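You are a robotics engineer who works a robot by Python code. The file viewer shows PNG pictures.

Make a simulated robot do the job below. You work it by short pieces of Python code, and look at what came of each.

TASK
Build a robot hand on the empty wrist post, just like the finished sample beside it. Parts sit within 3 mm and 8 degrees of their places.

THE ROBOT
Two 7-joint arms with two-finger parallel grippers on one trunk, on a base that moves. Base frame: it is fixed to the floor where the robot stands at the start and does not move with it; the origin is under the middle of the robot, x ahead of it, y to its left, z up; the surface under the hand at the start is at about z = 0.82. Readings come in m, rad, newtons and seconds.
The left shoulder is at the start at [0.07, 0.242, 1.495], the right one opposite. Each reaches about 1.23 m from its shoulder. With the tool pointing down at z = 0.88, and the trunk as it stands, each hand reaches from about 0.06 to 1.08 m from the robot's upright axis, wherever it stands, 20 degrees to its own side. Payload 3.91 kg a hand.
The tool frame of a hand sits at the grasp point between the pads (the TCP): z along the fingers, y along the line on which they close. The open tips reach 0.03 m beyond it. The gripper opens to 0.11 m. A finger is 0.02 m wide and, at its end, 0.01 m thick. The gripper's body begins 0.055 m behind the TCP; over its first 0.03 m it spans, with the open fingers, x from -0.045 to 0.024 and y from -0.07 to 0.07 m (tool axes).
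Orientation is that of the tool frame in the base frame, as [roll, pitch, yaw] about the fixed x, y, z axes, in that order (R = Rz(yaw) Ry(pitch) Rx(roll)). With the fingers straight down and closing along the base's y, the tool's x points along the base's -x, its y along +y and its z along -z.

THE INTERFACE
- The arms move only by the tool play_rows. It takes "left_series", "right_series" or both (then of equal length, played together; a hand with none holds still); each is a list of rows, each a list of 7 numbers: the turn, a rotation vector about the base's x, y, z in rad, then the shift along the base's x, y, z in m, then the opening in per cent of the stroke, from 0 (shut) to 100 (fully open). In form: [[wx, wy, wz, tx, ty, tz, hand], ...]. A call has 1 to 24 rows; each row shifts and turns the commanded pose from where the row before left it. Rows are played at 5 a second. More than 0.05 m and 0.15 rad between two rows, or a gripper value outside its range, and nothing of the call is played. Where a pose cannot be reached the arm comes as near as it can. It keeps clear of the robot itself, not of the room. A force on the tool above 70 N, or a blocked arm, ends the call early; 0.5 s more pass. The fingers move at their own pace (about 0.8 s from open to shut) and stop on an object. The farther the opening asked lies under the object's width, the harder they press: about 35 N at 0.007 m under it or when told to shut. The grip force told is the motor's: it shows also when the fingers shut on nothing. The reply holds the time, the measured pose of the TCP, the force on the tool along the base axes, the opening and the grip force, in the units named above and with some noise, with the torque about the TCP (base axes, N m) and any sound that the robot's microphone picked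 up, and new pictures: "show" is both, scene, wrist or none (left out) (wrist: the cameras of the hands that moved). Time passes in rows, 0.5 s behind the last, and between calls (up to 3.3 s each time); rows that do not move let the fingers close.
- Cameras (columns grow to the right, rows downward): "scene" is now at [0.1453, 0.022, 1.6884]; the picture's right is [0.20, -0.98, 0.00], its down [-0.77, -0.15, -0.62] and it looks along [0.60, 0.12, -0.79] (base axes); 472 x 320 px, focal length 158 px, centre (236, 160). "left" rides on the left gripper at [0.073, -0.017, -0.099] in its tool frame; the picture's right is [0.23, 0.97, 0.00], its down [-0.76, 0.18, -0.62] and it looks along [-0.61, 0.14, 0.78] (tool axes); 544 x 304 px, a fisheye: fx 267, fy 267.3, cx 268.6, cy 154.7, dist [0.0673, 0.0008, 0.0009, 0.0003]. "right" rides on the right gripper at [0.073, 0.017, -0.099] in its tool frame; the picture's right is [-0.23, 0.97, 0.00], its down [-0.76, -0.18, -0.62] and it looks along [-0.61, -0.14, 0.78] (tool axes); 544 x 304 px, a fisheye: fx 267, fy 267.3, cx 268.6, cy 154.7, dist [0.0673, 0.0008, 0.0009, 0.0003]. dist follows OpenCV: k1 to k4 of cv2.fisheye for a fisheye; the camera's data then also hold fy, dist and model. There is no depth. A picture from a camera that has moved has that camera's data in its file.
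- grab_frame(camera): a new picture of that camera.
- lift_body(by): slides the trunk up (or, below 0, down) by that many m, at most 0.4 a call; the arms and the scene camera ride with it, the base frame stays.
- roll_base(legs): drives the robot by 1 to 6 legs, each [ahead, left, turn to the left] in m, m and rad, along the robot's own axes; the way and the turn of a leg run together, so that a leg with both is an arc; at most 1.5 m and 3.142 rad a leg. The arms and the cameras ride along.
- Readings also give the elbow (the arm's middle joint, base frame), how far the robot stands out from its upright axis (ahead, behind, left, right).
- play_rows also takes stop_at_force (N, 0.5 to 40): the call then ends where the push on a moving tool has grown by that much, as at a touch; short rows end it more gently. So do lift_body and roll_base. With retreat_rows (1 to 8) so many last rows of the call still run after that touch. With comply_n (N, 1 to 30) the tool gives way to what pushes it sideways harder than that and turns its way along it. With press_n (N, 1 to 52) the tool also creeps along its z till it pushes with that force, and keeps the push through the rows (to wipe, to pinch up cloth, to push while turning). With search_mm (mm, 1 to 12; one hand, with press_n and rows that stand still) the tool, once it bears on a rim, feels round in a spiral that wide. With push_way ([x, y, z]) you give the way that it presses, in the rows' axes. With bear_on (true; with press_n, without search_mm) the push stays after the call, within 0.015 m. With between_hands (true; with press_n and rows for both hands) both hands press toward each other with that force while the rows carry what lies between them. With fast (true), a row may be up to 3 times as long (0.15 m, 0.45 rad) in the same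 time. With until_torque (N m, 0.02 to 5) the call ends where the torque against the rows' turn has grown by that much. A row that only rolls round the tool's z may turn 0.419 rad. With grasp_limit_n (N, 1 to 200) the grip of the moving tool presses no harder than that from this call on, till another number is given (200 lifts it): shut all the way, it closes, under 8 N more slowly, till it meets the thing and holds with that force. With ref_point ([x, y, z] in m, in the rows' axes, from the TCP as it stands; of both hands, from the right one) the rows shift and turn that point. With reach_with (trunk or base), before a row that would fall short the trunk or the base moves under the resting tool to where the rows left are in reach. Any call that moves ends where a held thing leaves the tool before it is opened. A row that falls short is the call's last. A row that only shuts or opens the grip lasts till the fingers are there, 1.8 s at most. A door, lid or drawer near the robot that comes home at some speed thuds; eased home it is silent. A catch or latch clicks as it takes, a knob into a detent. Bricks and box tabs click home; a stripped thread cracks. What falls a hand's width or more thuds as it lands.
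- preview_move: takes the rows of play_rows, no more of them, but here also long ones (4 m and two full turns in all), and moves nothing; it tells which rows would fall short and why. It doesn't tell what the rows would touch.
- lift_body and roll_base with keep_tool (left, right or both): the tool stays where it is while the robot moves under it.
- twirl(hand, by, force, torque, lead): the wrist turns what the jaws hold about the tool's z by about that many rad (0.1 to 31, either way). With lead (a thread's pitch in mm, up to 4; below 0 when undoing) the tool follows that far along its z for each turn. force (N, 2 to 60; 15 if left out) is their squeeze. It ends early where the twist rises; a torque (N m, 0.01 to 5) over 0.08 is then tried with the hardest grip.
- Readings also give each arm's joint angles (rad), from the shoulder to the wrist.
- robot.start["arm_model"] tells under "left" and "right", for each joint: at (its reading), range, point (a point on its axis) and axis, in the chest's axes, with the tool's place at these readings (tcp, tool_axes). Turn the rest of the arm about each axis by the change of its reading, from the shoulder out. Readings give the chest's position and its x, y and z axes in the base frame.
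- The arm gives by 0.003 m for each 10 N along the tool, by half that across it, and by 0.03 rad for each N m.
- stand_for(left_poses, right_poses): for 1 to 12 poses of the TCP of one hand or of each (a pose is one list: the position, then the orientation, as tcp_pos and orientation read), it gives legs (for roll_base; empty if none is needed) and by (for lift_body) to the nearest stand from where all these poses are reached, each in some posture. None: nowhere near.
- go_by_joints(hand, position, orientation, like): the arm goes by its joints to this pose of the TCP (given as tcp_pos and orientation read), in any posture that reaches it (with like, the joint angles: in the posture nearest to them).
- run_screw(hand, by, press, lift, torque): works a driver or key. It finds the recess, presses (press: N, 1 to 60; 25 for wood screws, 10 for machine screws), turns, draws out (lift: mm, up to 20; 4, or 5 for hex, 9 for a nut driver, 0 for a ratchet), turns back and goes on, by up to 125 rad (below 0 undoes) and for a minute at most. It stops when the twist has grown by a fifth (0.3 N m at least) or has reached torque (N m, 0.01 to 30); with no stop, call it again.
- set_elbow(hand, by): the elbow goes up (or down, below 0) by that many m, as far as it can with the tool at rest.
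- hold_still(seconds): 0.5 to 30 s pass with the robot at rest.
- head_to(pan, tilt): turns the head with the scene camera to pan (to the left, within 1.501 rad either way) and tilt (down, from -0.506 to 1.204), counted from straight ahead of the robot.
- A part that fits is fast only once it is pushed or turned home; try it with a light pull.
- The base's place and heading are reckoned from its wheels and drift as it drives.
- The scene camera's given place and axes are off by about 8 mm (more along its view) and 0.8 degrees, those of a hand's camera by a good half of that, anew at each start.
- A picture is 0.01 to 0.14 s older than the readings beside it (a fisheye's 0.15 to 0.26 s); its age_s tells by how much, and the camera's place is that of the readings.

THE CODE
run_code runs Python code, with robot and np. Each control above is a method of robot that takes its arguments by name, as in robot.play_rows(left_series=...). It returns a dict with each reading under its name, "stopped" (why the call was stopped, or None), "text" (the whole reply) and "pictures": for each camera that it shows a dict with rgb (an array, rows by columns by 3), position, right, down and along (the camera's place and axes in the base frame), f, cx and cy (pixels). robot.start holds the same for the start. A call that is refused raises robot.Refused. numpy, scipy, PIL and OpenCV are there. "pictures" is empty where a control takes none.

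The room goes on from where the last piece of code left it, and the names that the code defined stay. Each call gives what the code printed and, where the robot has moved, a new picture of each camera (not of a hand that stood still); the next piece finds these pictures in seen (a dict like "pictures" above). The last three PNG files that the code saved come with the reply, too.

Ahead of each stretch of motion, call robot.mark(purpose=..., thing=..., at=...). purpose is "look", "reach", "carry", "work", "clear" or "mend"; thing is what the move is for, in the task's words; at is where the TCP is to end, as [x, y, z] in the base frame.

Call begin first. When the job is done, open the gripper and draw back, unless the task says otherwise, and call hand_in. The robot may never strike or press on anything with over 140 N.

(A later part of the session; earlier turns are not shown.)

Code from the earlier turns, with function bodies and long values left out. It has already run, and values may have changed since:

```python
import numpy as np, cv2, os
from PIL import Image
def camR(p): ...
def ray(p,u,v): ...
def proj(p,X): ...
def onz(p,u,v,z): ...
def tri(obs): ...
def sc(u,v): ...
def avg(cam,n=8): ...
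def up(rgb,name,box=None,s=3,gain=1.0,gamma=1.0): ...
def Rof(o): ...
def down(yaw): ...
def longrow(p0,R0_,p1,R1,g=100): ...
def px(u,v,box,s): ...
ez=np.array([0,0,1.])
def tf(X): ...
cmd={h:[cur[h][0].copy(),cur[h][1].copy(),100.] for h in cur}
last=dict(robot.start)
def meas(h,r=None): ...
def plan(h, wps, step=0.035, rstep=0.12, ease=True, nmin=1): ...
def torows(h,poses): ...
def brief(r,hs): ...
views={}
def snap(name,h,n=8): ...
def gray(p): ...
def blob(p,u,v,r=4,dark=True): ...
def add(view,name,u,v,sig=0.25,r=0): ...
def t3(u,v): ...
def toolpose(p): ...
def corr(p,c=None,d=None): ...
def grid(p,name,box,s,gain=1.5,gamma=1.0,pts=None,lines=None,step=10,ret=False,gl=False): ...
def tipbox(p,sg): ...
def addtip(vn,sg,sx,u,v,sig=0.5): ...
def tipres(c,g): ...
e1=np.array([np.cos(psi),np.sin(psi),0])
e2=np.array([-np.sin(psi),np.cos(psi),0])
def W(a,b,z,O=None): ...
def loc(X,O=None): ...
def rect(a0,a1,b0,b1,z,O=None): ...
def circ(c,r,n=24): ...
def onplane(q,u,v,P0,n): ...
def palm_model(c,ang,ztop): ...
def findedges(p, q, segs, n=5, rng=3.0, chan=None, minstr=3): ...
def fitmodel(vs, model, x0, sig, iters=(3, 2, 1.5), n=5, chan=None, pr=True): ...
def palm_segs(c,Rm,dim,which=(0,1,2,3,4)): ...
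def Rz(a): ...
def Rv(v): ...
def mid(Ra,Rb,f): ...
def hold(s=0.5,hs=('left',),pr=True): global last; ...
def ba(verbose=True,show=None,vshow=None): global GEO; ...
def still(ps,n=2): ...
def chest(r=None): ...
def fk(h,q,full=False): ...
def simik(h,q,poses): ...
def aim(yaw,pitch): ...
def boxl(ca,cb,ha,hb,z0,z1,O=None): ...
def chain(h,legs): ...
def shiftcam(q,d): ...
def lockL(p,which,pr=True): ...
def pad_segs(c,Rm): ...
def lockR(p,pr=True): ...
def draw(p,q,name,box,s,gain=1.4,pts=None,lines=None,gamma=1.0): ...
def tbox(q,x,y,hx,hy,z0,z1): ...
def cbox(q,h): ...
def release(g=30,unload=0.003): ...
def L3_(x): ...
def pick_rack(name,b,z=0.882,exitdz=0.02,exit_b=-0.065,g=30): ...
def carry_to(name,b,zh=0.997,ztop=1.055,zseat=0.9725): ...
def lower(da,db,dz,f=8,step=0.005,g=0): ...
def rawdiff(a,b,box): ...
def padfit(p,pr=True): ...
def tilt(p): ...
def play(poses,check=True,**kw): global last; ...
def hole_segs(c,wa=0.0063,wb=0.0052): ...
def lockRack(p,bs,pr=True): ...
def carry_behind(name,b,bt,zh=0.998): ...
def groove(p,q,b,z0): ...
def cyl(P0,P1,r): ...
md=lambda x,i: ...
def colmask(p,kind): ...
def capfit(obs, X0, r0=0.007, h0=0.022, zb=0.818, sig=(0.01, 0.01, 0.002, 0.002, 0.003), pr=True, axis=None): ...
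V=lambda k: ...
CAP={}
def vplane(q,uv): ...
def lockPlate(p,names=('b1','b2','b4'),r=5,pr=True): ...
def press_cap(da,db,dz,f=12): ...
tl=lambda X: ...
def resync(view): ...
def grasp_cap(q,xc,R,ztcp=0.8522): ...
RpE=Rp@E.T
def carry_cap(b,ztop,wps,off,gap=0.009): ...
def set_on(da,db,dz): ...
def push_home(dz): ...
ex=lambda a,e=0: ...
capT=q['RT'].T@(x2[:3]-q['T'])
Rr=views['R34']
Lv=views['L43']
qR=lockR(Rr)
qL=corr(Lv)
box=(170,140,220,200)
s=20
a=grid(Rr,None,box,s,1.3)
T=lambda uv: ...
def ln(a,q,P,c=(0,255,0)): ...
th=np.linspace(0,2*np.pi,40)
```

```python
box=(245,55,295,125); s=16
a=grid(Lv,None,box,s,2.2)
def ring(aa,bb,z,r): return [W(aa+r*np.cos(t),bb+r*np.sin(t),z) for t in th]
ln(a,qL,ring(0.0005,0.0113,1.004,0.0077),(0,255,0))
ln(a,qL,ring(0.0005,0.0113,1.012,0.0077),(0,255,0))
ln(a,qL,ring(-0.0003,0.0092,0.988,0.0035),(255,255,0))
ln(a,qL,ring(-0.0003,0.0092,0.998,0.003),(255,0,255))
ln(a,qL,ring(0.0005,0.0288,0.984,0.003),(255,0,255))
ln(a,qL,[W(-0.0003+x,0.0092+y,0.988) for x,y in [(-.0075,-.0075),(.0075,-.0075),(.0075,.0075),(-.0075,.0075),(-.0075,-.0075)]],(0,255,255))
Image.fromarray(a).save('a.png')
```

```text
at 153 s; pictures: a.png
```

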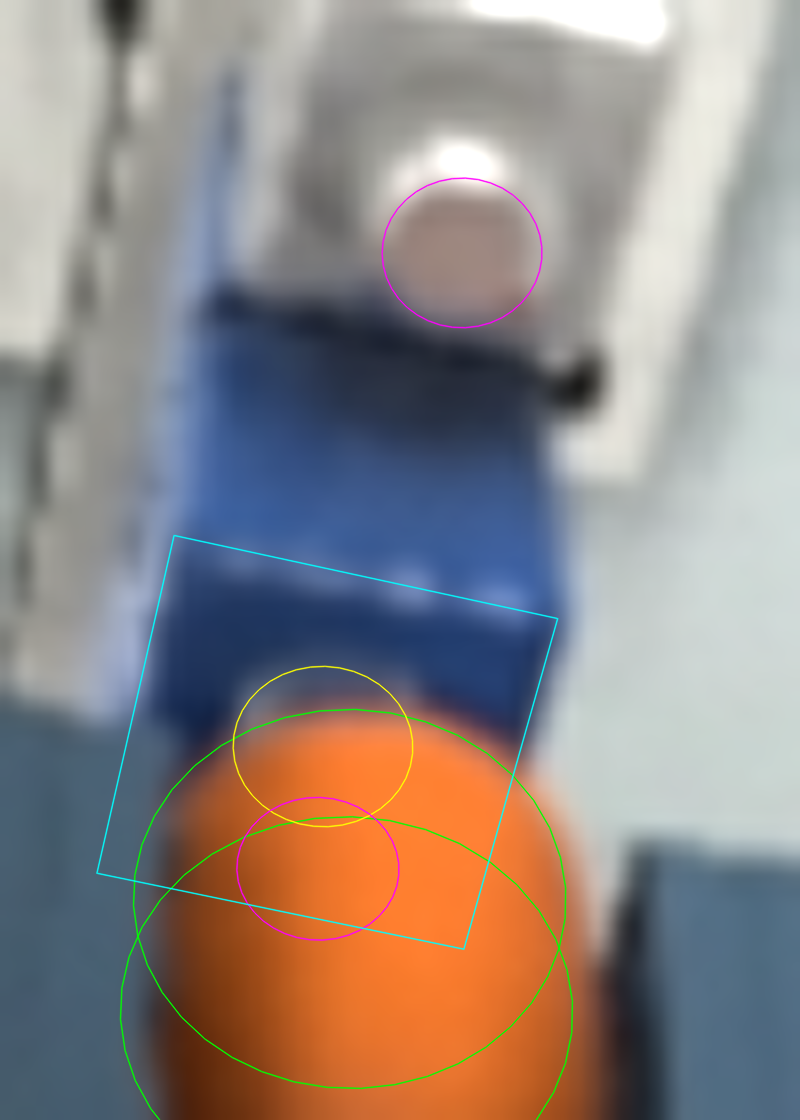

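```python
robot.mark(purpose='work',thing='orange cap on second blue finger',at=L3_(cmd['left'][0]-0.0014*e1-0.0027*e2-0.016*ez))
r=press_cap(-0.0014,-0.0027,0.0188,f=13)
print(r['text'][:900])
```

```text
t 154.5 stopped: stopped in row 6 (left hand): the force on the tool changed by as much as was asked; the commanded pose now lies on the row's line, as far along as the tool got
left pos [0.6862 0.1802 1.0321] err mm [-1.   0.4 11. ] rot err deg [ 0.2   0.2  -0.01] F [0.0, 0.6, 0.7] M [0.02, 0.0, -0.03] gap 0.0145 gf 34.9 elbow [0.5571 0.4323 1.2207] q [0.819, 0.75, -1.134, 1.901, 1.033, -1.623, -0.227]
  > left joints allow a turn about the tool's z of: [2.793, -3.491]
  > stopped in row 6 (left hand): the force on the tool changed by as much as was asked; the commanded pose now lies on the row's line, as far along as the tool got
[-0.0004  0.0061  1.0321] [0.1953 0.5673 0.7   ]
time_s: 154.5
left_tcp_pos: [0.6862, 0.1802, 1.0321]
left_orientation: [-3.136, 0.0, 1.901]
left_wrist_force: [0.0, 0.6, 0.7]
left_moment: [0.02, 0.0, -0.03]
left_finger_gap: 0.0145
left_grip_force: 34.9
left_joint angles: [0.819, 0.75, -1.134, 1.901, 1.033, -1.623, -0.227]
left_elbow: [0.386, 0.5901, 1.2207]
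right_tcp_pos: [0.5592, 0.0896, 0.9838]
right_orientation: [3.128, 0.996, -1.861]
right_wrist_force: [0.2, 0.0, 0.0]
right_moment: [0.01, 0.0, 0.0]
right_finger_gap: 0.0001
right_grip_force: 27.5
right_joint angles: [0.042, 0.26, -0.59, 2.011, 0.836, -1.065, -0.674]
right_elbow: [0.1217, -0.3618, 0.971]
left joints allow a turn about the tool's z of: [2.793, -3.491]
trunk travel left (down, up): [-0.941, -0.001]
robot x, y, heading: [0.0001, -0.0004, -0.001]
stands out: [0.747, 0.27, 0.682, 0.447]
chest position: [0.0112, 0.0025, 1.4955]
chest axes: [[1.0, -0.0001, -0.0077], [0.0001
at 155 s; pictures: scene, left
```

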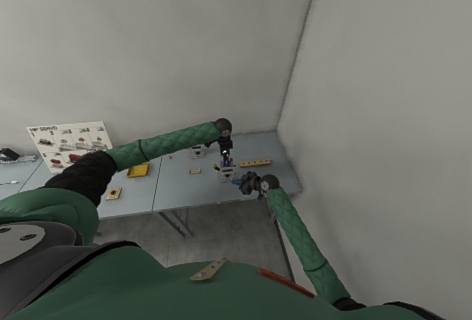

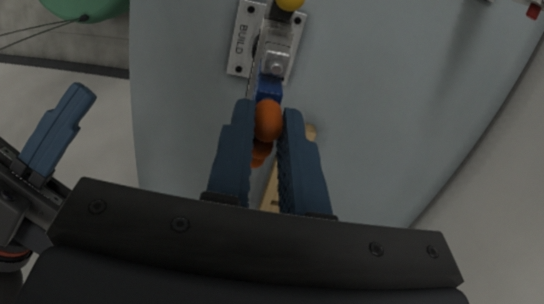

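```python
print(r['text'][900:])
Rr=snap('R35','right'); Lv=snap('L44','left')
qR=lockR(Rr); qL=corr(Lv); _=tilt(Rr)
print(loc(cmd['left'][0]), loc(meas('left')[0]), loc(qL['T']))
box=(170,140,220,200); s=20
a=grid(Rr,None,box,s,1.3)
for b in (-0.01,0.01,0.03):
    ln(a,qR,[W(0,b,z) for z in np.linspace(0.97,1.015,8)])
ln(a,qR,ring(0,0.0092,0.998,0.003),(255,255,0))
Image.fromarray(a).save('a.png')
box=(245,55,295,125); s=16
a=grid(Lv,None,box,s,2.2)
ln(a,qL,ring(-0.0002,0.0088,0.9967,0.0077),(0,255,0))
ln(a,qL,ring(0.0005,0.0288,0.984,0.003),(255,0,255))
ln(a,qL,[W(-0.0003+x,0.0092+y,0.988) for x,y in [(-.0075,-.0075),(.0075,-.0075),(.0075,.0075),(-.0075,.0075),(-.0075,-.0075)]],(0,255,255))
Image.fromarray(a).save('b.png')
```

```text
, 1.0, -0.0019], [0.0077, 0.0019, 1.0]]
head pan, tilt: [0.197, 0.897]
stopped in row 6 (left hand): the force on the tool changed by as much as was asked; the commanded pose now lies on the row's line, as far along as the tool got
n [36] rms px 0.16 sd [0.4  0.44 0.18]
pad seen off by (e1,e2,z) mm [-1.94  2.44  1.39]
palm tilt deg 0.28 shift e2,z [-0.07  0.07]
[-0.0004  0.0061  1.0321] [-0.0004  0.0061  1.0321] [-0.0012  0.006   1.0339]
at 155 s; pictures: a.png, b.png
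```

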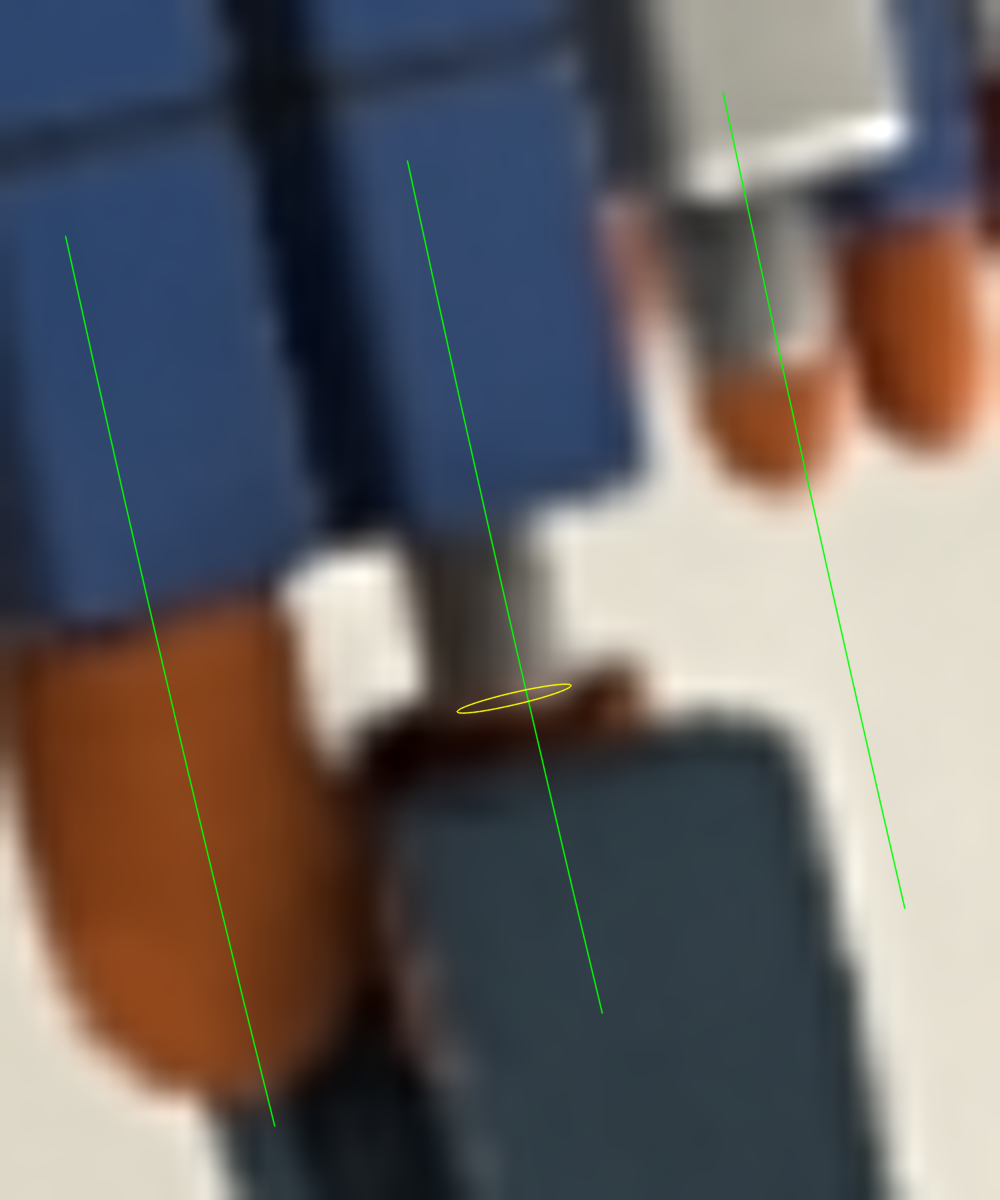

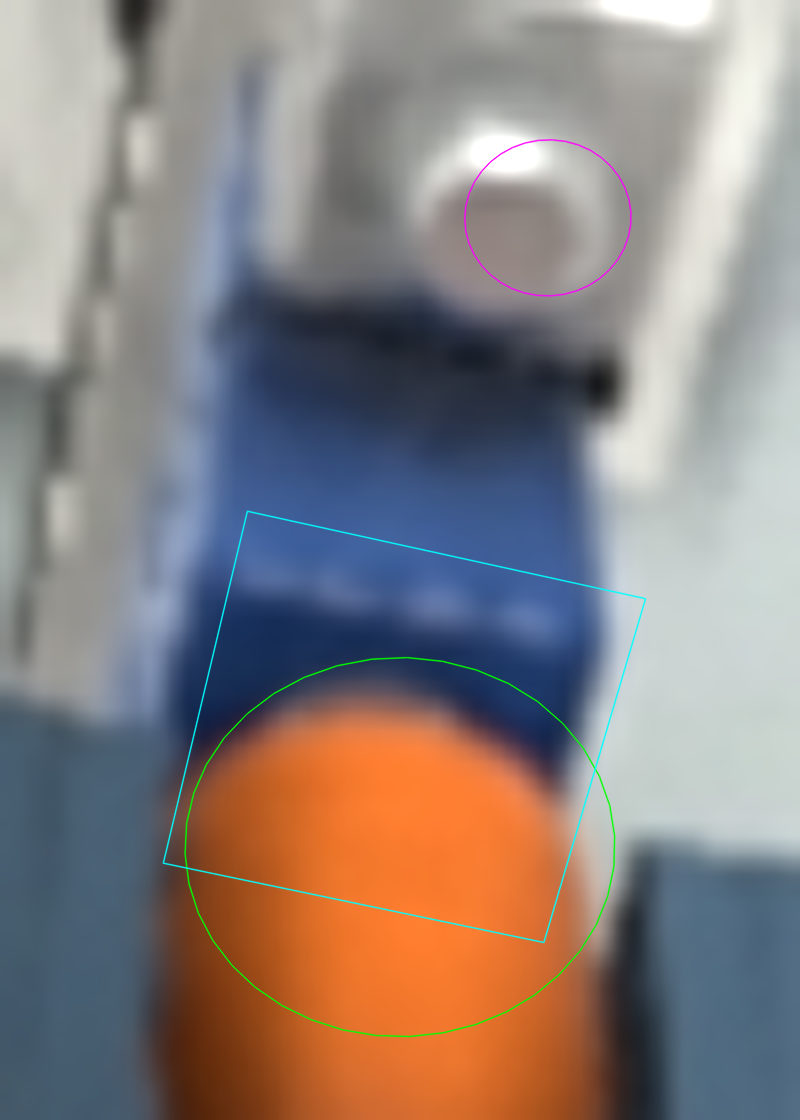

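```python
r=play({'left':[tuple(cmd['left'])]*3},press_n=16,search_mm=2,push_way=[0,0,-1])
print(loc(meas('left')[0]),tf(last['left_wrist_force']))
print(r['text'][-700:])
Rr=snap('R36','right'); Lv=snap('L45','left')
qR=lockR(Rr); qL=corr(Lv); _=tilt(Rr)
box=(160,120,230,200); s=14
a=grid(Rr,None,box,s,1.3)
for b in (-0.01,0.01,0.03):
    ln(a,qR,[W(0,b,z) for z in np.linspace(0.97,1.015,8)])
Image.fromarray(a).save('a.png')
```

```text
t 157.5 stopped: stopped in row 3 (left hand): it sank and bears again, or is held from two sides; the commanded pose is now the measured one
left pos [0.6858 0.1808 1.026 ] err mm [-0.4  0.6 -6.1] rot err deg [ 0.85 -0.13 -0.01] F [0.2, 0.4, 0.6] M [-0.03, 0.02, 0.02] gap 0.0145 gf 34.6 elbow [0.556  0.4306 1.2169] q [0.813, 0.745, -1.141, 1.892, 1.012, -1.62, -0.227]
  > left joints allow a turn about the tool's z of: [2.793, -3.665]
  > the left tool went since the first touch: [0.0012, -0.0001, -0.0094]
  > heard: snap
  > stopped in row 3 (left hand): it sank and bears again, or is held from two sides; the commanded pose is now the measured one
[-0.0006  0.0068  1.026 ] [0.3193 0.3131 0.6   ]
p: 0.0001
right_grip_force: 27.7
right_joint angles: [0.042, 0.26, -0.59, 2.011, 0.836, -1.065, -0.674]
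right_elbow: [0.1239, -0.3627, 0.9685]
left joints allow a turn about the tool's z of: [2.793, -3.665]
the left tool went since the first touch: [0.0012, -0.0001, -0.0094]
trunk travel left (down, up): [-0.941, -0.001]
robot x, y, heading: [0.0001, -0.0004, -0.001]
stands out: [0.747, 0.27, 0.679, 0.447]
chest position: [0.0111, 0.0033, 1.4955]
chest axes: [[1.0, -0.0001, -0.0073], [0.0, 1.0, -0.0018], [0.0073, 0.0018, 1.0]]
head pan, tilt: [0.197, 0.897]
heard: snap
stopped in row 3 (left hand): it sank and bears again, or is held from two sides; the commanded pose is now the measured one
n [36] rms px 0.16 sd [0.39 0.42 0.18]
pad seen off by (e1,e2,z) mm [-1.48  2.58  1.13]
palm tilt deg 0.24 shift e2,z [-0.14  0.15]
at 157 s; pictures: scene, left, a.png
```

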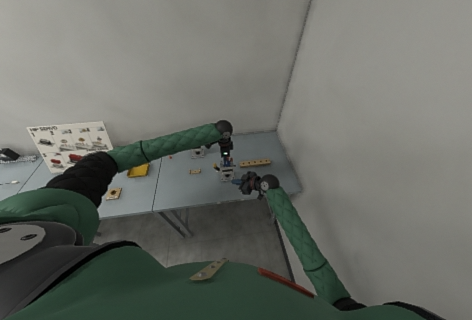

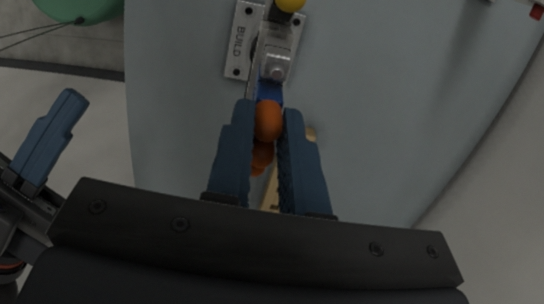

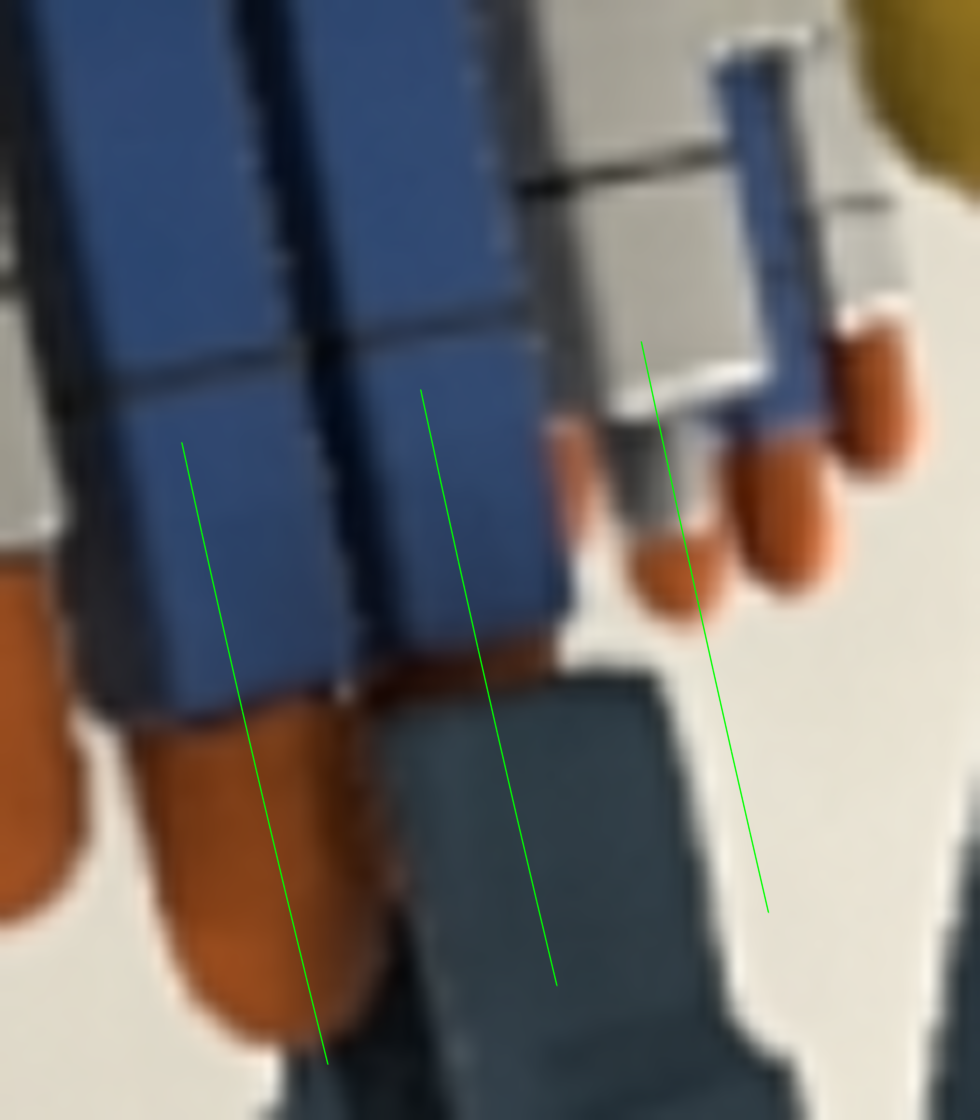

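```python
print({k:np.round(loc(np.array([v[0],v[1],0.82])),4) for k,v in CAP.items()})
print(cmd['left'])
```

```text
{'Y': array([ 0.1212, -0.4038,  0.82  ]), '4': array([ 0.091 , -0.3505,  0.82  ]), '3': array([0.2152, 0.0129, 0.82  ]), '2': array([0.1324, 0.229 , 0.82  ]), '1': array([0.2068, 0.3816, 0.82  ])}
[array([0.6858, 0.1808, 1.026 ]), array([[-0.3244,  0.9459, -0.0017],
       [ 0.9459,  0.3244, -0.0052],
       [-0.0044, -0.0034, -1.    ]]), 0]
at 157 s; pictures: none, as the robot has not moved
```

```python
resync(views['L45']); print(loc(cmd['left'][0]))
R0=cmd['left'][1]; p0=cmd['left'][0].copy()
robot.mark(purpose='clear',thing='orange cap on second blue finger',at=L3_(p0+0.036*ez))
ps=[(p0,R0,30)]+plan('left',[(p0+0.036*ez,R0,30)],step=0.014,ease=False)
ps=[(p,R,30) for p,R,g in ps]
r=play({'left':ps})
hov=np.array([CAP['1'][0],CAP['1'][1],0.895])
robot.mark(purpose='reach',thing='last orange cap',at=L3_(np.array([hov[0],hov[1],0.853])))
ps=plan('left',[(W(0.02,0.06,1.068),RpE,30),(W(0.10,0.24,1.05),RpE,30),(W(0.19,0.36,0.94),RpE,30),(hov,RpE,30)],step=0.042)
r=play({'left':still(ps,3)})
A=snap('L46','left'); q=corr(A)
xc=capfit([(A,q)],CAP['1'][:2],0.0077,0.0226,zb=0.8175,sig=(.01,.01,.0005,.002,.003))
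print(loc(q['T']))
draw(A,q,'a.png',(190,0,350,160),6,1.6,lines=[circ(xc[:3],xc[3]),circ(xc[:3]+[0,0,xc[4]-xc[3]],xc[3])]);
```

```text
[0.0003 0.0064 1.0252]
t 159.7 stopped: None
left pos [0.6853 0.182  1.0609] err mm [-1.5  1.4 -0.3] rot err deg [-0.02 -0.4  -0.08] F [-0.6, -0.4, -0.2] M [-0.01, 0.0, -0.07] gap 0.0327 gf 0.0 elbow [0.5615 0.4291 1.2295] q [0.84, 0.754, -1.119, 1.93, 1.045, -1.662, -0.211]
  > left joints allow a turn about the tool's z of: [2.793, -3.491]
t 163.3 stopped: None
left pos [0.7589 0.603  0.8933] err mm [-1.   0.4 -1.7] rot err deg [ 0.22 -0.41 -0.12] F [-0.4, 0.2, 0.4] M [-0.01, 0.02, 0.01] gap 0.0327 gf 0.1 elbow [0.4945 0.5479 1.2662] q [0.703, 1.004, -1.042, 1.314, 1.201, -1.227, -0.991]
  > left joints allow a turn about the tool's z of: [1.92, -5.236]
[0.2072 0.3814 0.8175] r 0.0077 h 0.0236 rms 0.08
[0.2063 0.3807 0.894 ]
at 163 s; pictures: scene, left, a.png
```

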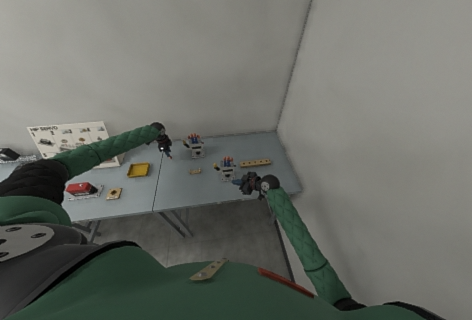

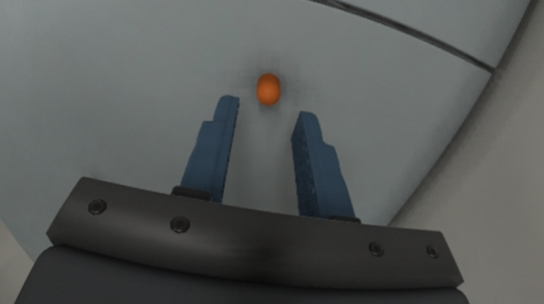

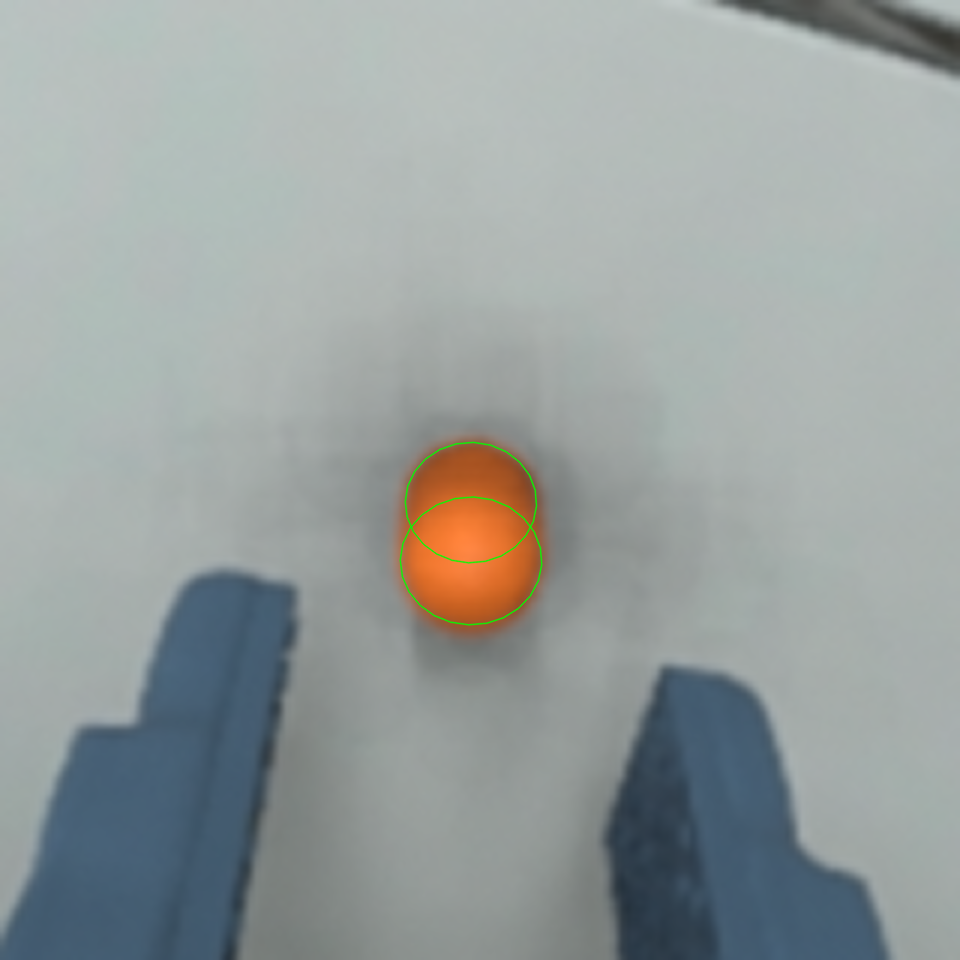

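```python
r=grasp_cap(q,xc,RpE,0.853)
A2=snap('L47','left'); q2=corr(A2)
xg=capfit([(A2,q2)],xc[:2],0.0077,0.0226,zb=0.8175,sig=(.01,.01,.0005,.002,.003))
print('capT from prior fit',np.round(q2['RT'].T@(xc[:3]-q2['T']),4),'from new',np.round(q2['RT'].T@(xg[:3]-q2['T']),4), 'old',capT)
box=(235,70,305,160)
a1=grid(A2,None,box,8,2.0); a2=grid(views['L43'],None,box,8,2.0)
Image.fromarray(np.concatenate([a1,a2],1)).save('a.png')
```

```text
t 165.8 stopped: None
left pos [0.7587 0.6037 0.8527] err mm [-1.8  0.1 -1.3] rot err deg [-0.16 -0.16 -0.13] F [0.0, -0.2, -0.4] M [-0.02, 0.01, 0.0] gap 0.015 gf 35.1 elbow [0.4983 0.5348 1.2473] q [0.681, 0.962, -1.045, 1.239, 1.194, -1.187, -1.025]
  > left joints allow a turn about the tool's z of: [1.92, -4.189]
[0.2063 0.3825 0.8175] r 0.0075 h 0.0251 rms 0.37
capT from prior fit [-0.0011  0.0013  0.0358] from new [0.     0.0004 0.0358] old [0.0013 0.0002 0.0354]
at 166 s; pictures: scene, left, a.png
```

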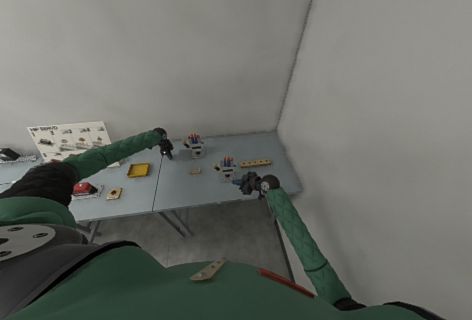

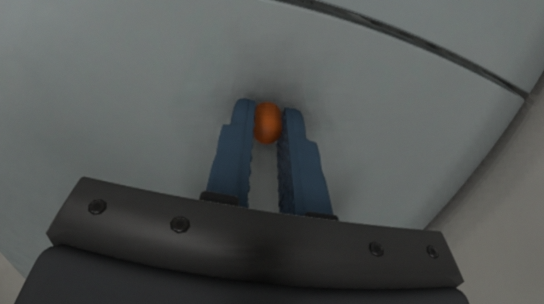

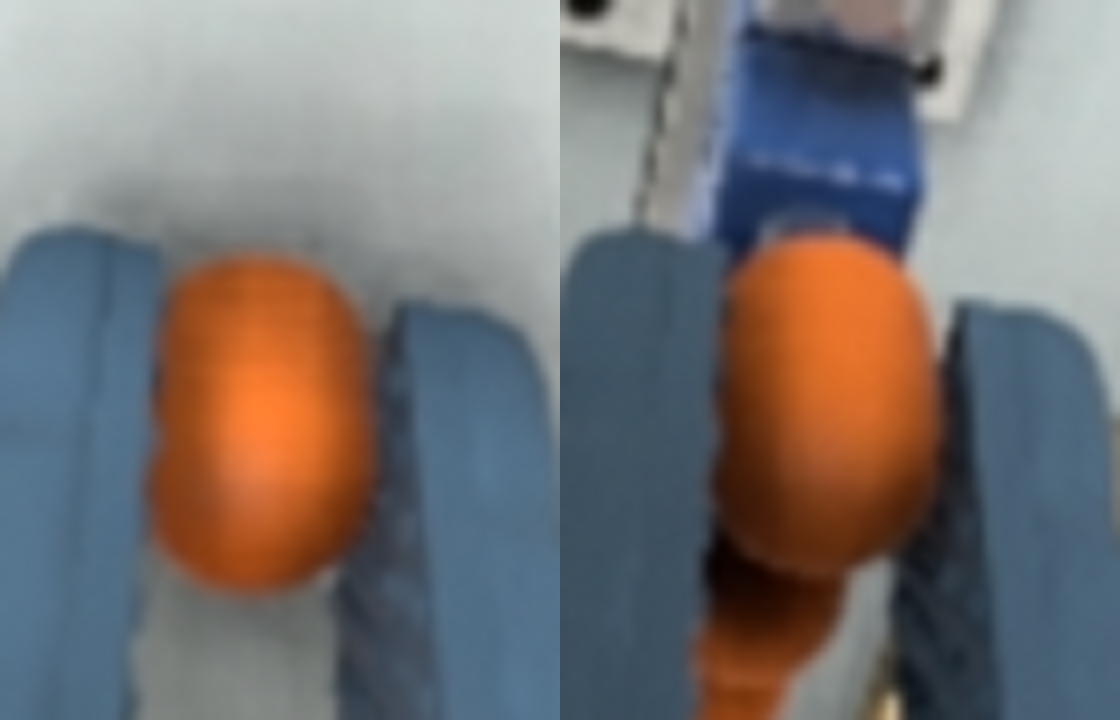

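```python
capT=np.array([0.0,0.0003,0.0358])
off=np.array([0.001,-0.0005,0.0005])-0.0007*e1-0.001*e2
r=carry_cap(0.029,0.984,[(W(0.18,0.35,0.96),RpE,0),(W(0.09,0.23,1.045),RpE,0),(W(0.008,0.048,1.058),RpE,0)],off,gap=0.006)
Rr=snap('R37','right'); Lv=snap('L48','left')
qR=lockR(Rr); qL=corr(Lv); _=tilt(Rr)
print(loc(cmd['left'][0]), loc(meas('left')[0]), loc(qL['T']), 'cap',loc(qL['T']+qL['RT']@capT))
box=(185,125,235,185); s=20
a=grid(Rr,None,box,s,1.3)
for b in (0.01,0.03):
    ln(a,qR,[W(0,b,z) for z in np.linspace(0.96,1.005,8)])
Image.fromarray(a).save('a.png')
box=(245,55,295,125); s=16
a=grid(Lv,None,box,s,2.2)
ln(a,qL,ring(0,0.029,0.990,0.0077),(0,255,0))
ln(a,qL,ring(0,0.029,0.974,0.0035),(255,255,0))
ln(a,qL,[W(x,0.029+y,0.974) for x,y in [(-.0075,-.0075),(.0075,-.0075),(.0075,.0075),(-.0075,.0075),(-.0075,-.0075)]],(0,255,255))
Image.fromarray(a).save('b.png')
```

```text
t 169.8 stopped: None
left pos [0.6772 0.2    1.0254] err mm [-2.8 -0.3 -0.9] rot err deg [-0.16 -0.16 -0.13] F [-0.4, 0.0, 0.8] M [0.0, -0.01, -0.05] gap 0.015 gf 34.7 elbow [0.5435 0.4478 1.221 ] q [0.787, 0.785, -1.119, 1.913, 1.025, -1.599, -0.25]
  > left joints allow a turn about the tool's z of: [2.793, -3.665]
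n [36] rms px 0.11 sd [0.38 0.41 0.17]
pad seen off by (e1,e2,z) mm [-0.17  2.37  0.63]
palm tilt deg -0.0 shift e2,z [-0.1  -0.24]
[0.0003 0.0272 1.0263] [-0.0025  0.0278  1.0254] [-0.0012  0.0282  1.0264] cap [-0.001   0.0279  0.9906]
at 170 s; pictures: scene, left, a.png, b.png
```

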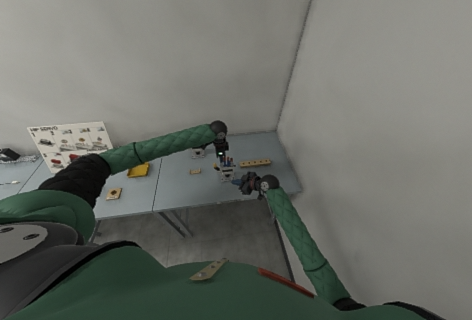

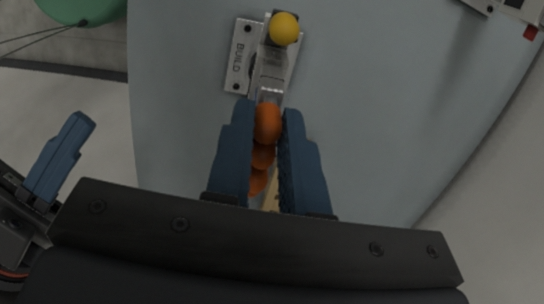

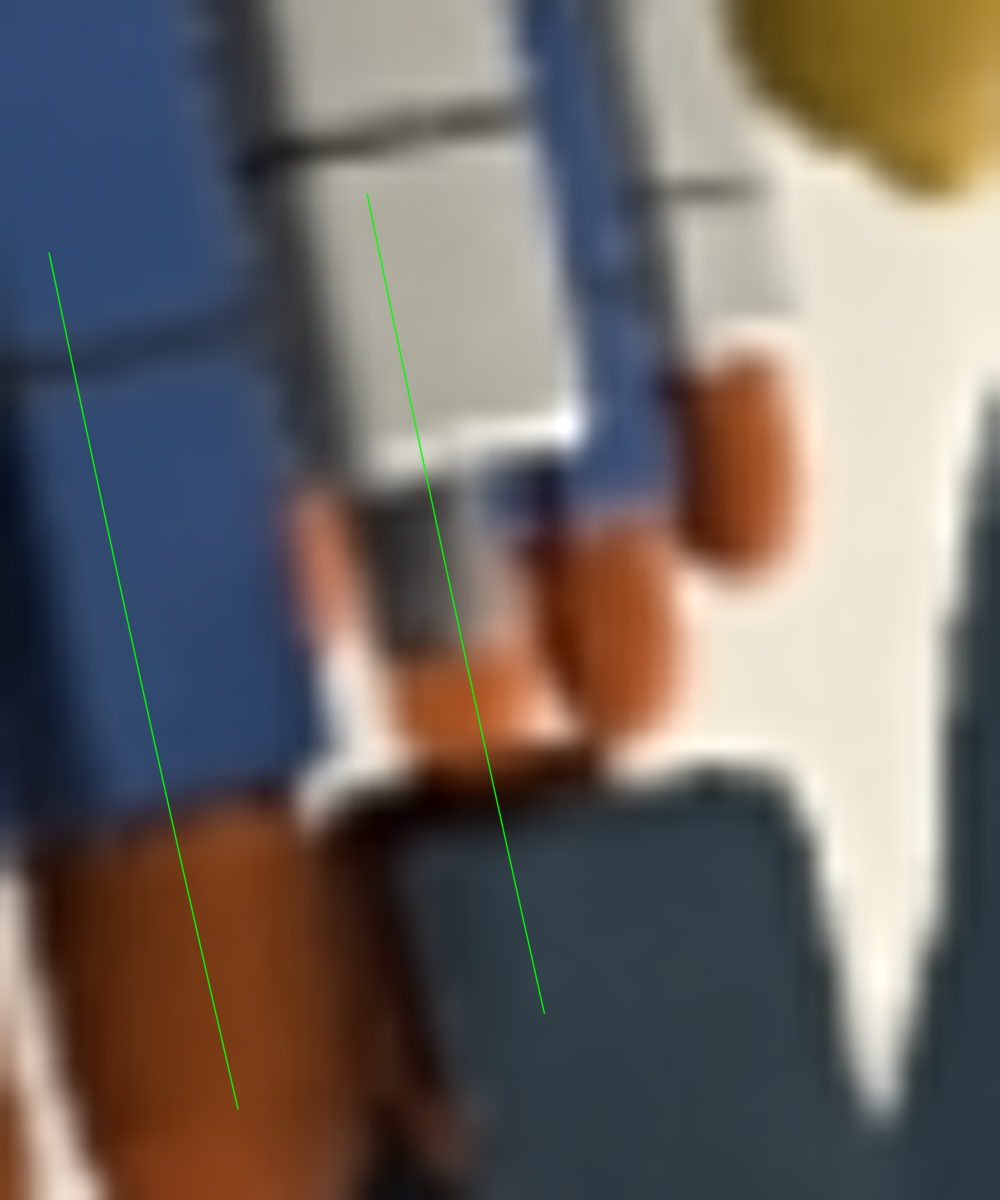

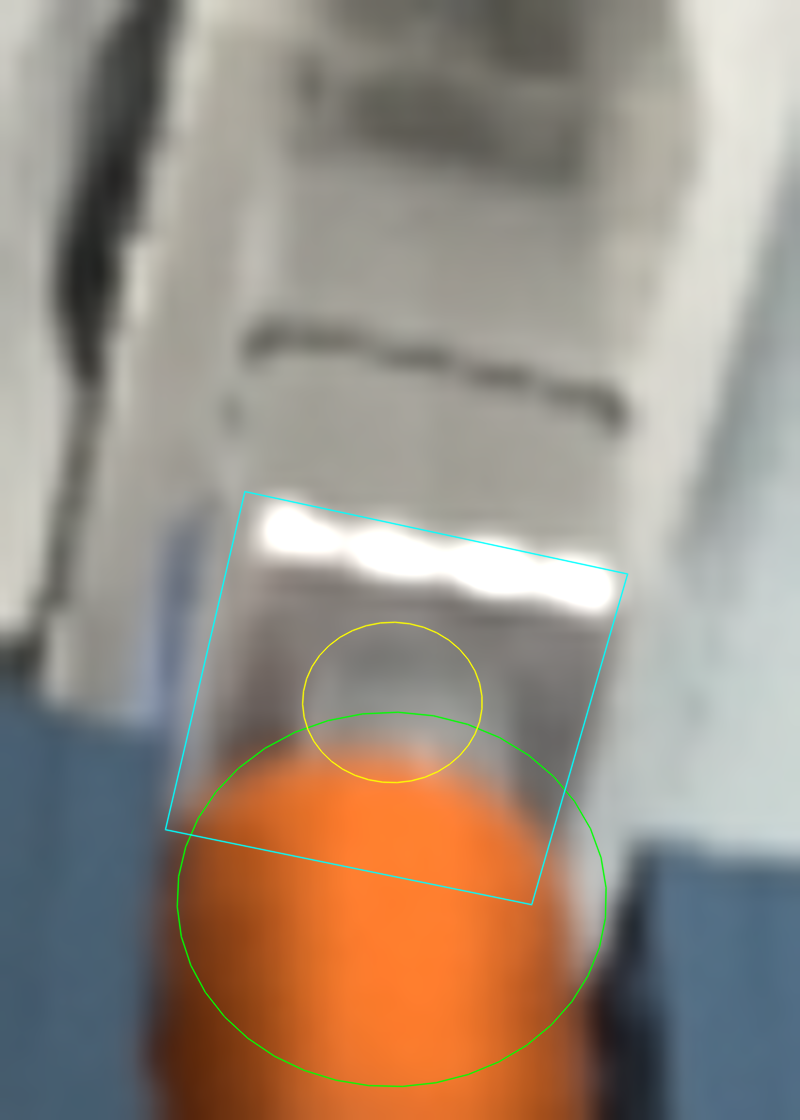

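```python
tg=cmd['left'][0]+0.0011*e1+0.0013*e2
robot.mark(purpose='work',thing='orange cap on the last grey finger',at=L3_(tg-0.0165*ez))
r=play({'left':[(tg-0.0015*ez,RpE,0),(tg-0.004*ez,RpE,0)]})
r=play({'left':[tuple(cmd['left'])]*3},press_n=16,search_mm=2,push_way=[0,0,-1])
print(loc(meas('left')[0]),tf(last['left_wrist_force']))
Rr=snap('R38','right'); Lv=snap('L49','left')
qR=lockR(Rr); qL=corr(Lv); _=tilt(Rr)
box=(160,110,240,190); s=13
a=grid(Rr,None,box,s,1.3)
Image.fromarray(a).save('a.png')
```

```text
t 170.5 stopped: None
left pos [0.6803 0.2017 1.0217] err mm [-0.3 -0.2 -0.6] rot err deg [-0.16 -0.16 -0.13] F [0.1, 0.8, -0.3] M [0.01, -0.01, -0.02] gap 0.015 gf 35.0 elbow [0.5454 0.4465 1.2205] q [0.785, 0.784, -1.121, 1.908, 1.021, -1.593, -0.255]
  > left joints allow a turn about the tool's z of: [2.793, -3.665]
t 173.0 stopped: stopped in row 3 (left hand): it sank and bears again, or is held from two sides; the commanded pose is now the measured one
left pos [0.6809 0.2023 1.0103] err mm [  0.3   0.4 -12. ] rot err deg [ 0.11  0.11 -0.18] F [-0.1, 0.2, 4.3] M [0.01, 0.07, -0.02] gap 0.015 gf 35.4 elbow [0.5435 0.4469 1.219 ] q [0.777, 0.778, -1.126, 1.892, 1.011, -1.585, -0.262]
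  > left joints allow a turn about the tool's z of: [2.793, -3.665]
  > the left tool went since the first touch: [0.0007, -0.0004, 0.0002]
  > heard: snap
  > stopped in row 3 (left hand): it sank and bears again, or is held from two sides; the commanded pose is now the measured one
[0.0018 0.0288 1.0103] [-0.0294  0.2217  4.3   ]
n [36] rms px 0.13 sd [0.38 0.42 0.17]
pad seen off by (e1,e2,z) mm [-0.95  2.69  2.26]
palm tilt deg 0.05 shift e2,z [-0.13  0.08]
at 173 s; pictures: scene, left, a.png
```

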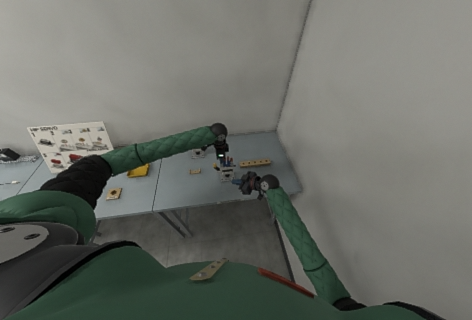

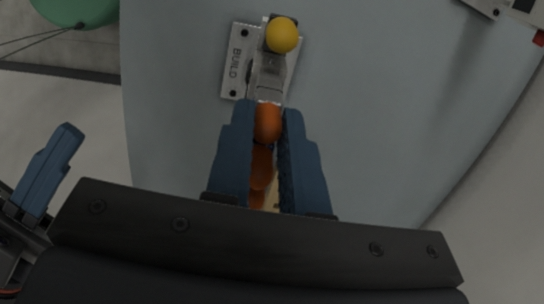

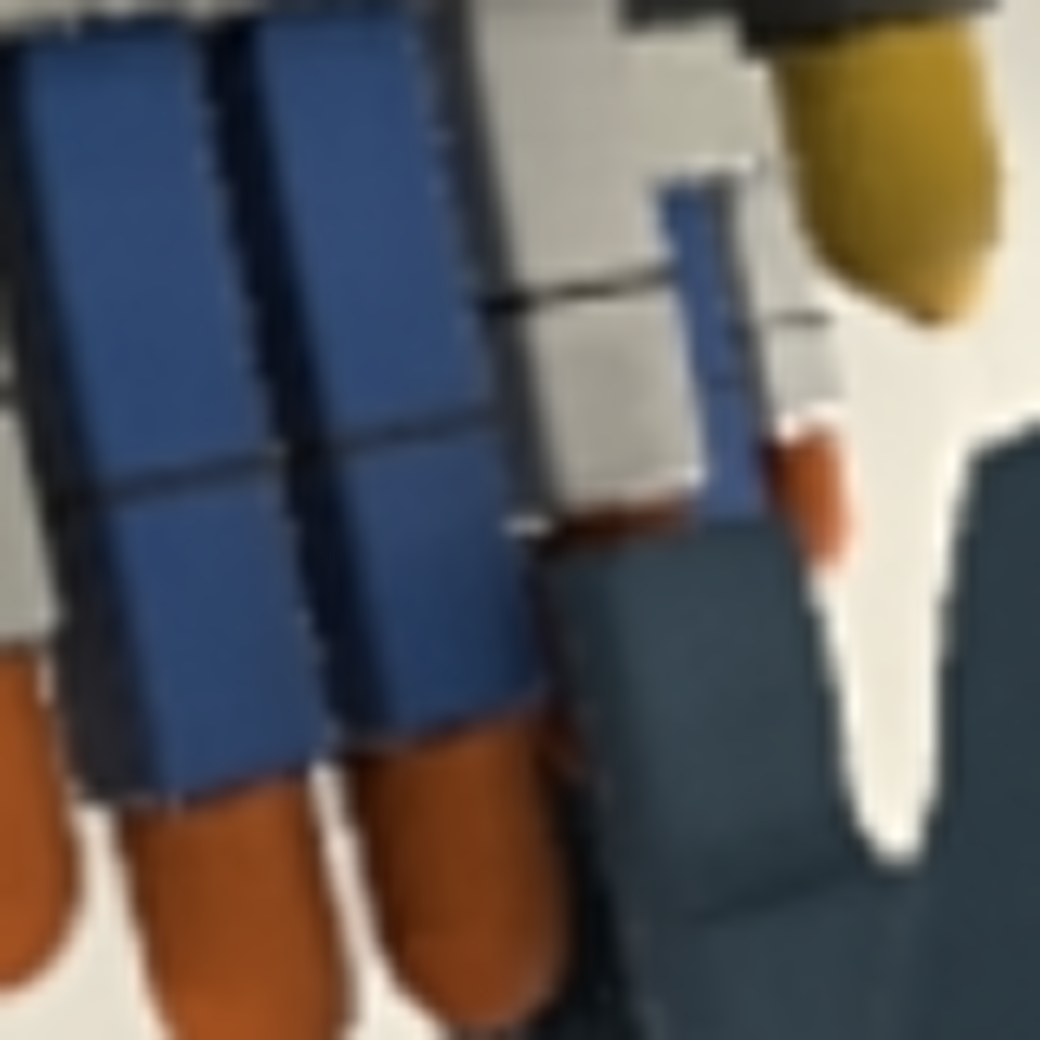

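```python
resync(views['L49']); R0=cmd['left'][1]; p0=cmd['left'][0]+0.001*ez
robot.mark(purpose='clear',thing='built robot hand',at=L3_(W(-0.02,0.12,1.13)))
ps=[(p0,R0,30)]+[(p,R,30) for p,R,g in plan('left',[(p0+0.048*ez,R0,30)],step=0.016,ease=False)]
sv=cmd['left']; cmd['left']=list(ps[-1])
ps2=plan('left',[(W(-0.005,0.06,1.10),RpE,60),(W(-0.02,0.12,1.13),RpE,100)],step=0.03,ease=False); cmd['left']=sv
r=play({'left':still(ps+ps2,2)})
Rr=snap('R39','right',16); Lv=snap('L50','left')
qR=lockR(Rr); _=tilt(Rr)
a=grid(Rr,None,(130,10,290,210),6,1.4); Image.fromarray(a[::-1,::-1]).save('a.png')
grid(Lv,'b.png',(0,0,544,304),2,1.6);
```

```text
t 176.9 stopped: None
left pos [0.6289 0.2832 1.1306] err mm [-1.7  1.7  0.6] rot err deg [-0.27 -0.2  -0.07] F [-0.6, -0.1, -0.5] M [0.02, 0.0, 0.0] gap 0.1101 gf 0.1 elbow [0.5207 0.537  1.2859] q [0.806, 0.99, -1.009, 2.114, 1.175, -1.669, -0.257]
  > left joints allow a turn about the tool's z of: [2.793, -3.491]
n [36] rms px 0.13 sd [0.41 0.44 0.19]
pad seen off by (e1,e2,z) mm [-0.22  1.42  0.48]
palm tilt deg -0.02 shift e2,z [-0.14 -0.08]
at 177 s; pictures: scene, left, a.png, b.png
```

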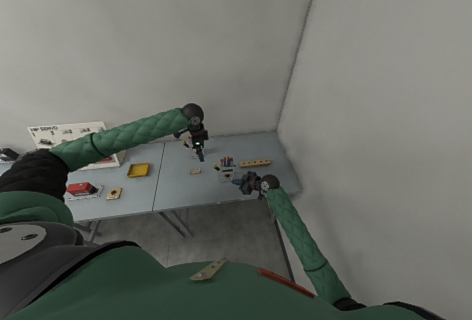

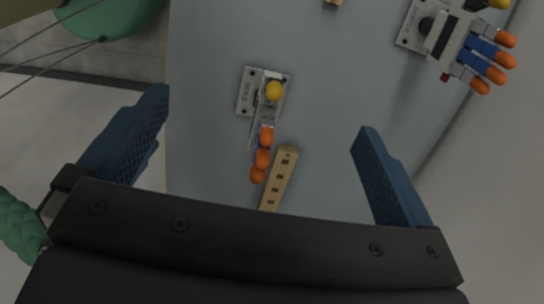

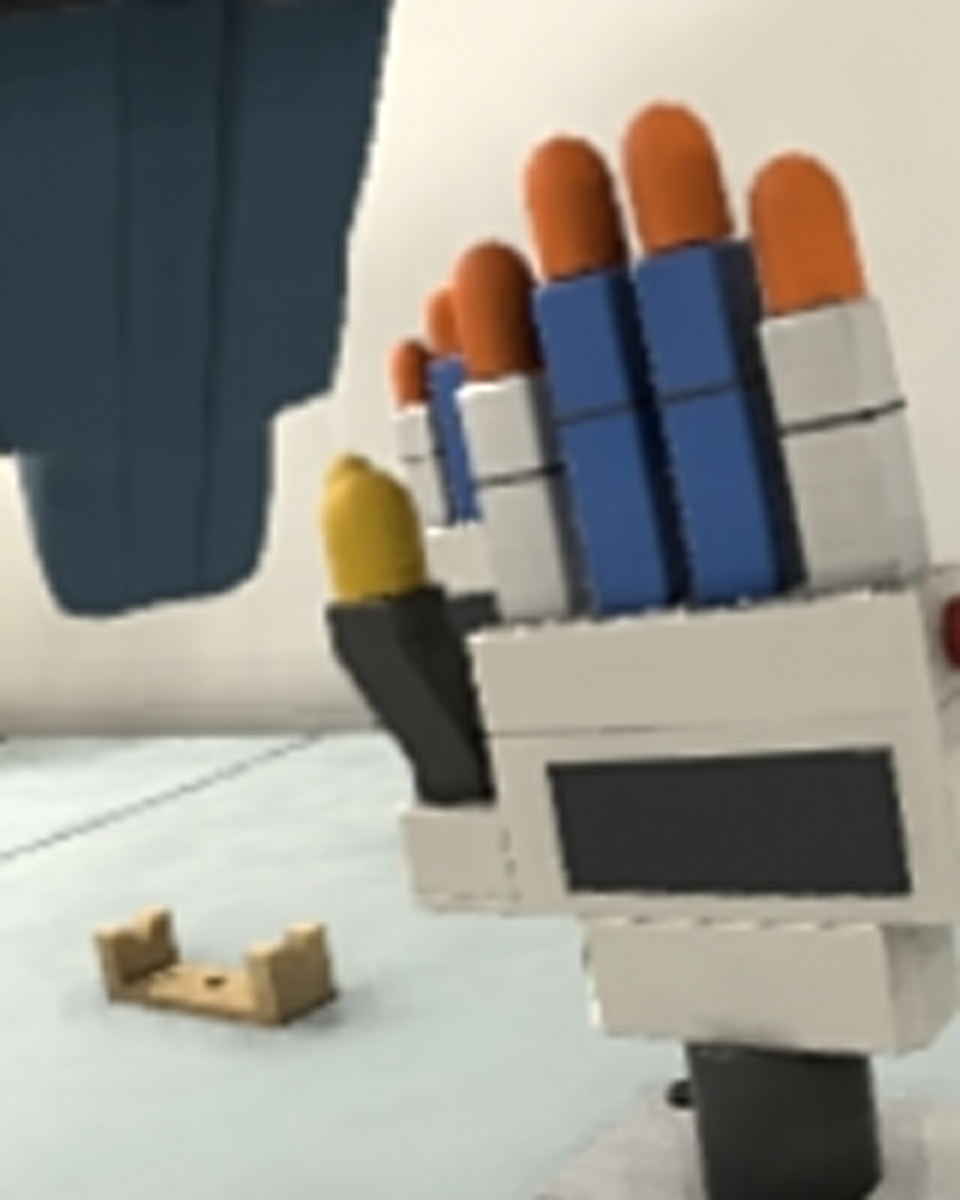

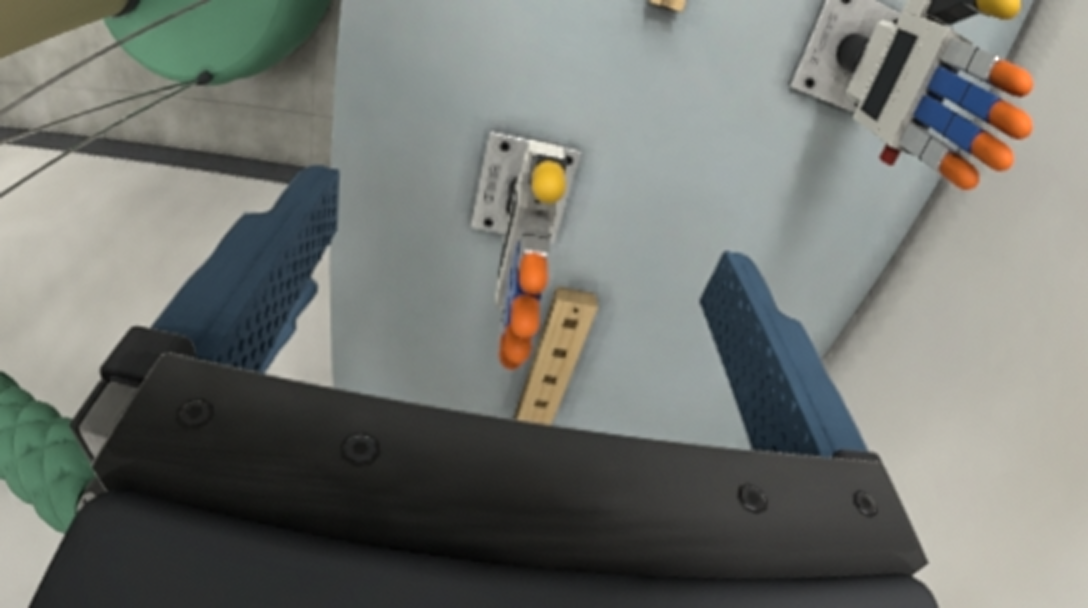

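```python
a=grid(Rr,None,(100,10,290,210),5,1.4); Image.fromarray(a[::-1,::-1]).save('a.png')
# built hand cap tops & pin from the right camera (plane through the finger row)
def P(u,v,w=960,h=1200): return px(w-1-u,h-1-v,(130,10),6)
for nm,(u,v) in dict(grey_R=(795,152),blue_R=(662,102),blue_L=(565,136),grey_L=(490,241),yellow=(368,470),
                     base_greyR=(812,304),base_blueR=(685,246),base_blueL=(585,275),base_greyL=(500,378),base_y=(380,597)).items():
    print(nm,np.round(loc(onplane(qR,*P(u,v),W(0,0,0),e1)),4))
qL=corr(Lv)
grid(Lv,'b.png',(390,0,530,110),8,1.7);
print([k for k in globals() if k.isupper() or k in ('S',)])
```

```text
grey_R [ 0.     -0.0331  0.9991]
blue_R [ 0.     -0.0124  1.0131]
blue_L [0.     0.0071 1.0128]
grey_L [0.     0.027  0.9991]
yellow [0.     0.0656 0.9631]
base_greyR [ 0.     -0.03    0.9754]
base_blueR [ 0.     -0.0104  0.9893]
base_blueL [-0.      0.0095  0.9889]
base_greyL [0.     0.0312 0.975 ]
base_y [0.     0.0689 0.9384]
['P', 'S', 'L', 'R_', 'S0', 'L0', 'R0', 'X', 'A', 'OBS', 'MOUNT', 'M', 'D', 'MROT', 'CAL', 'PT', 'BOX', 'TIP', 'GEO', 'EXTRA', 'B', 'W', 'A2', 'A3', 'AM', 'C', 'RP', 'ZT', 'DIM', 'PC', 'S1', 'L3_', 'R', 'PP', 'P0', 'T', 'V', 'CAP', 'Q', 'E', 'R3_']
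at 177 s; pictures: a.png, b.png
```

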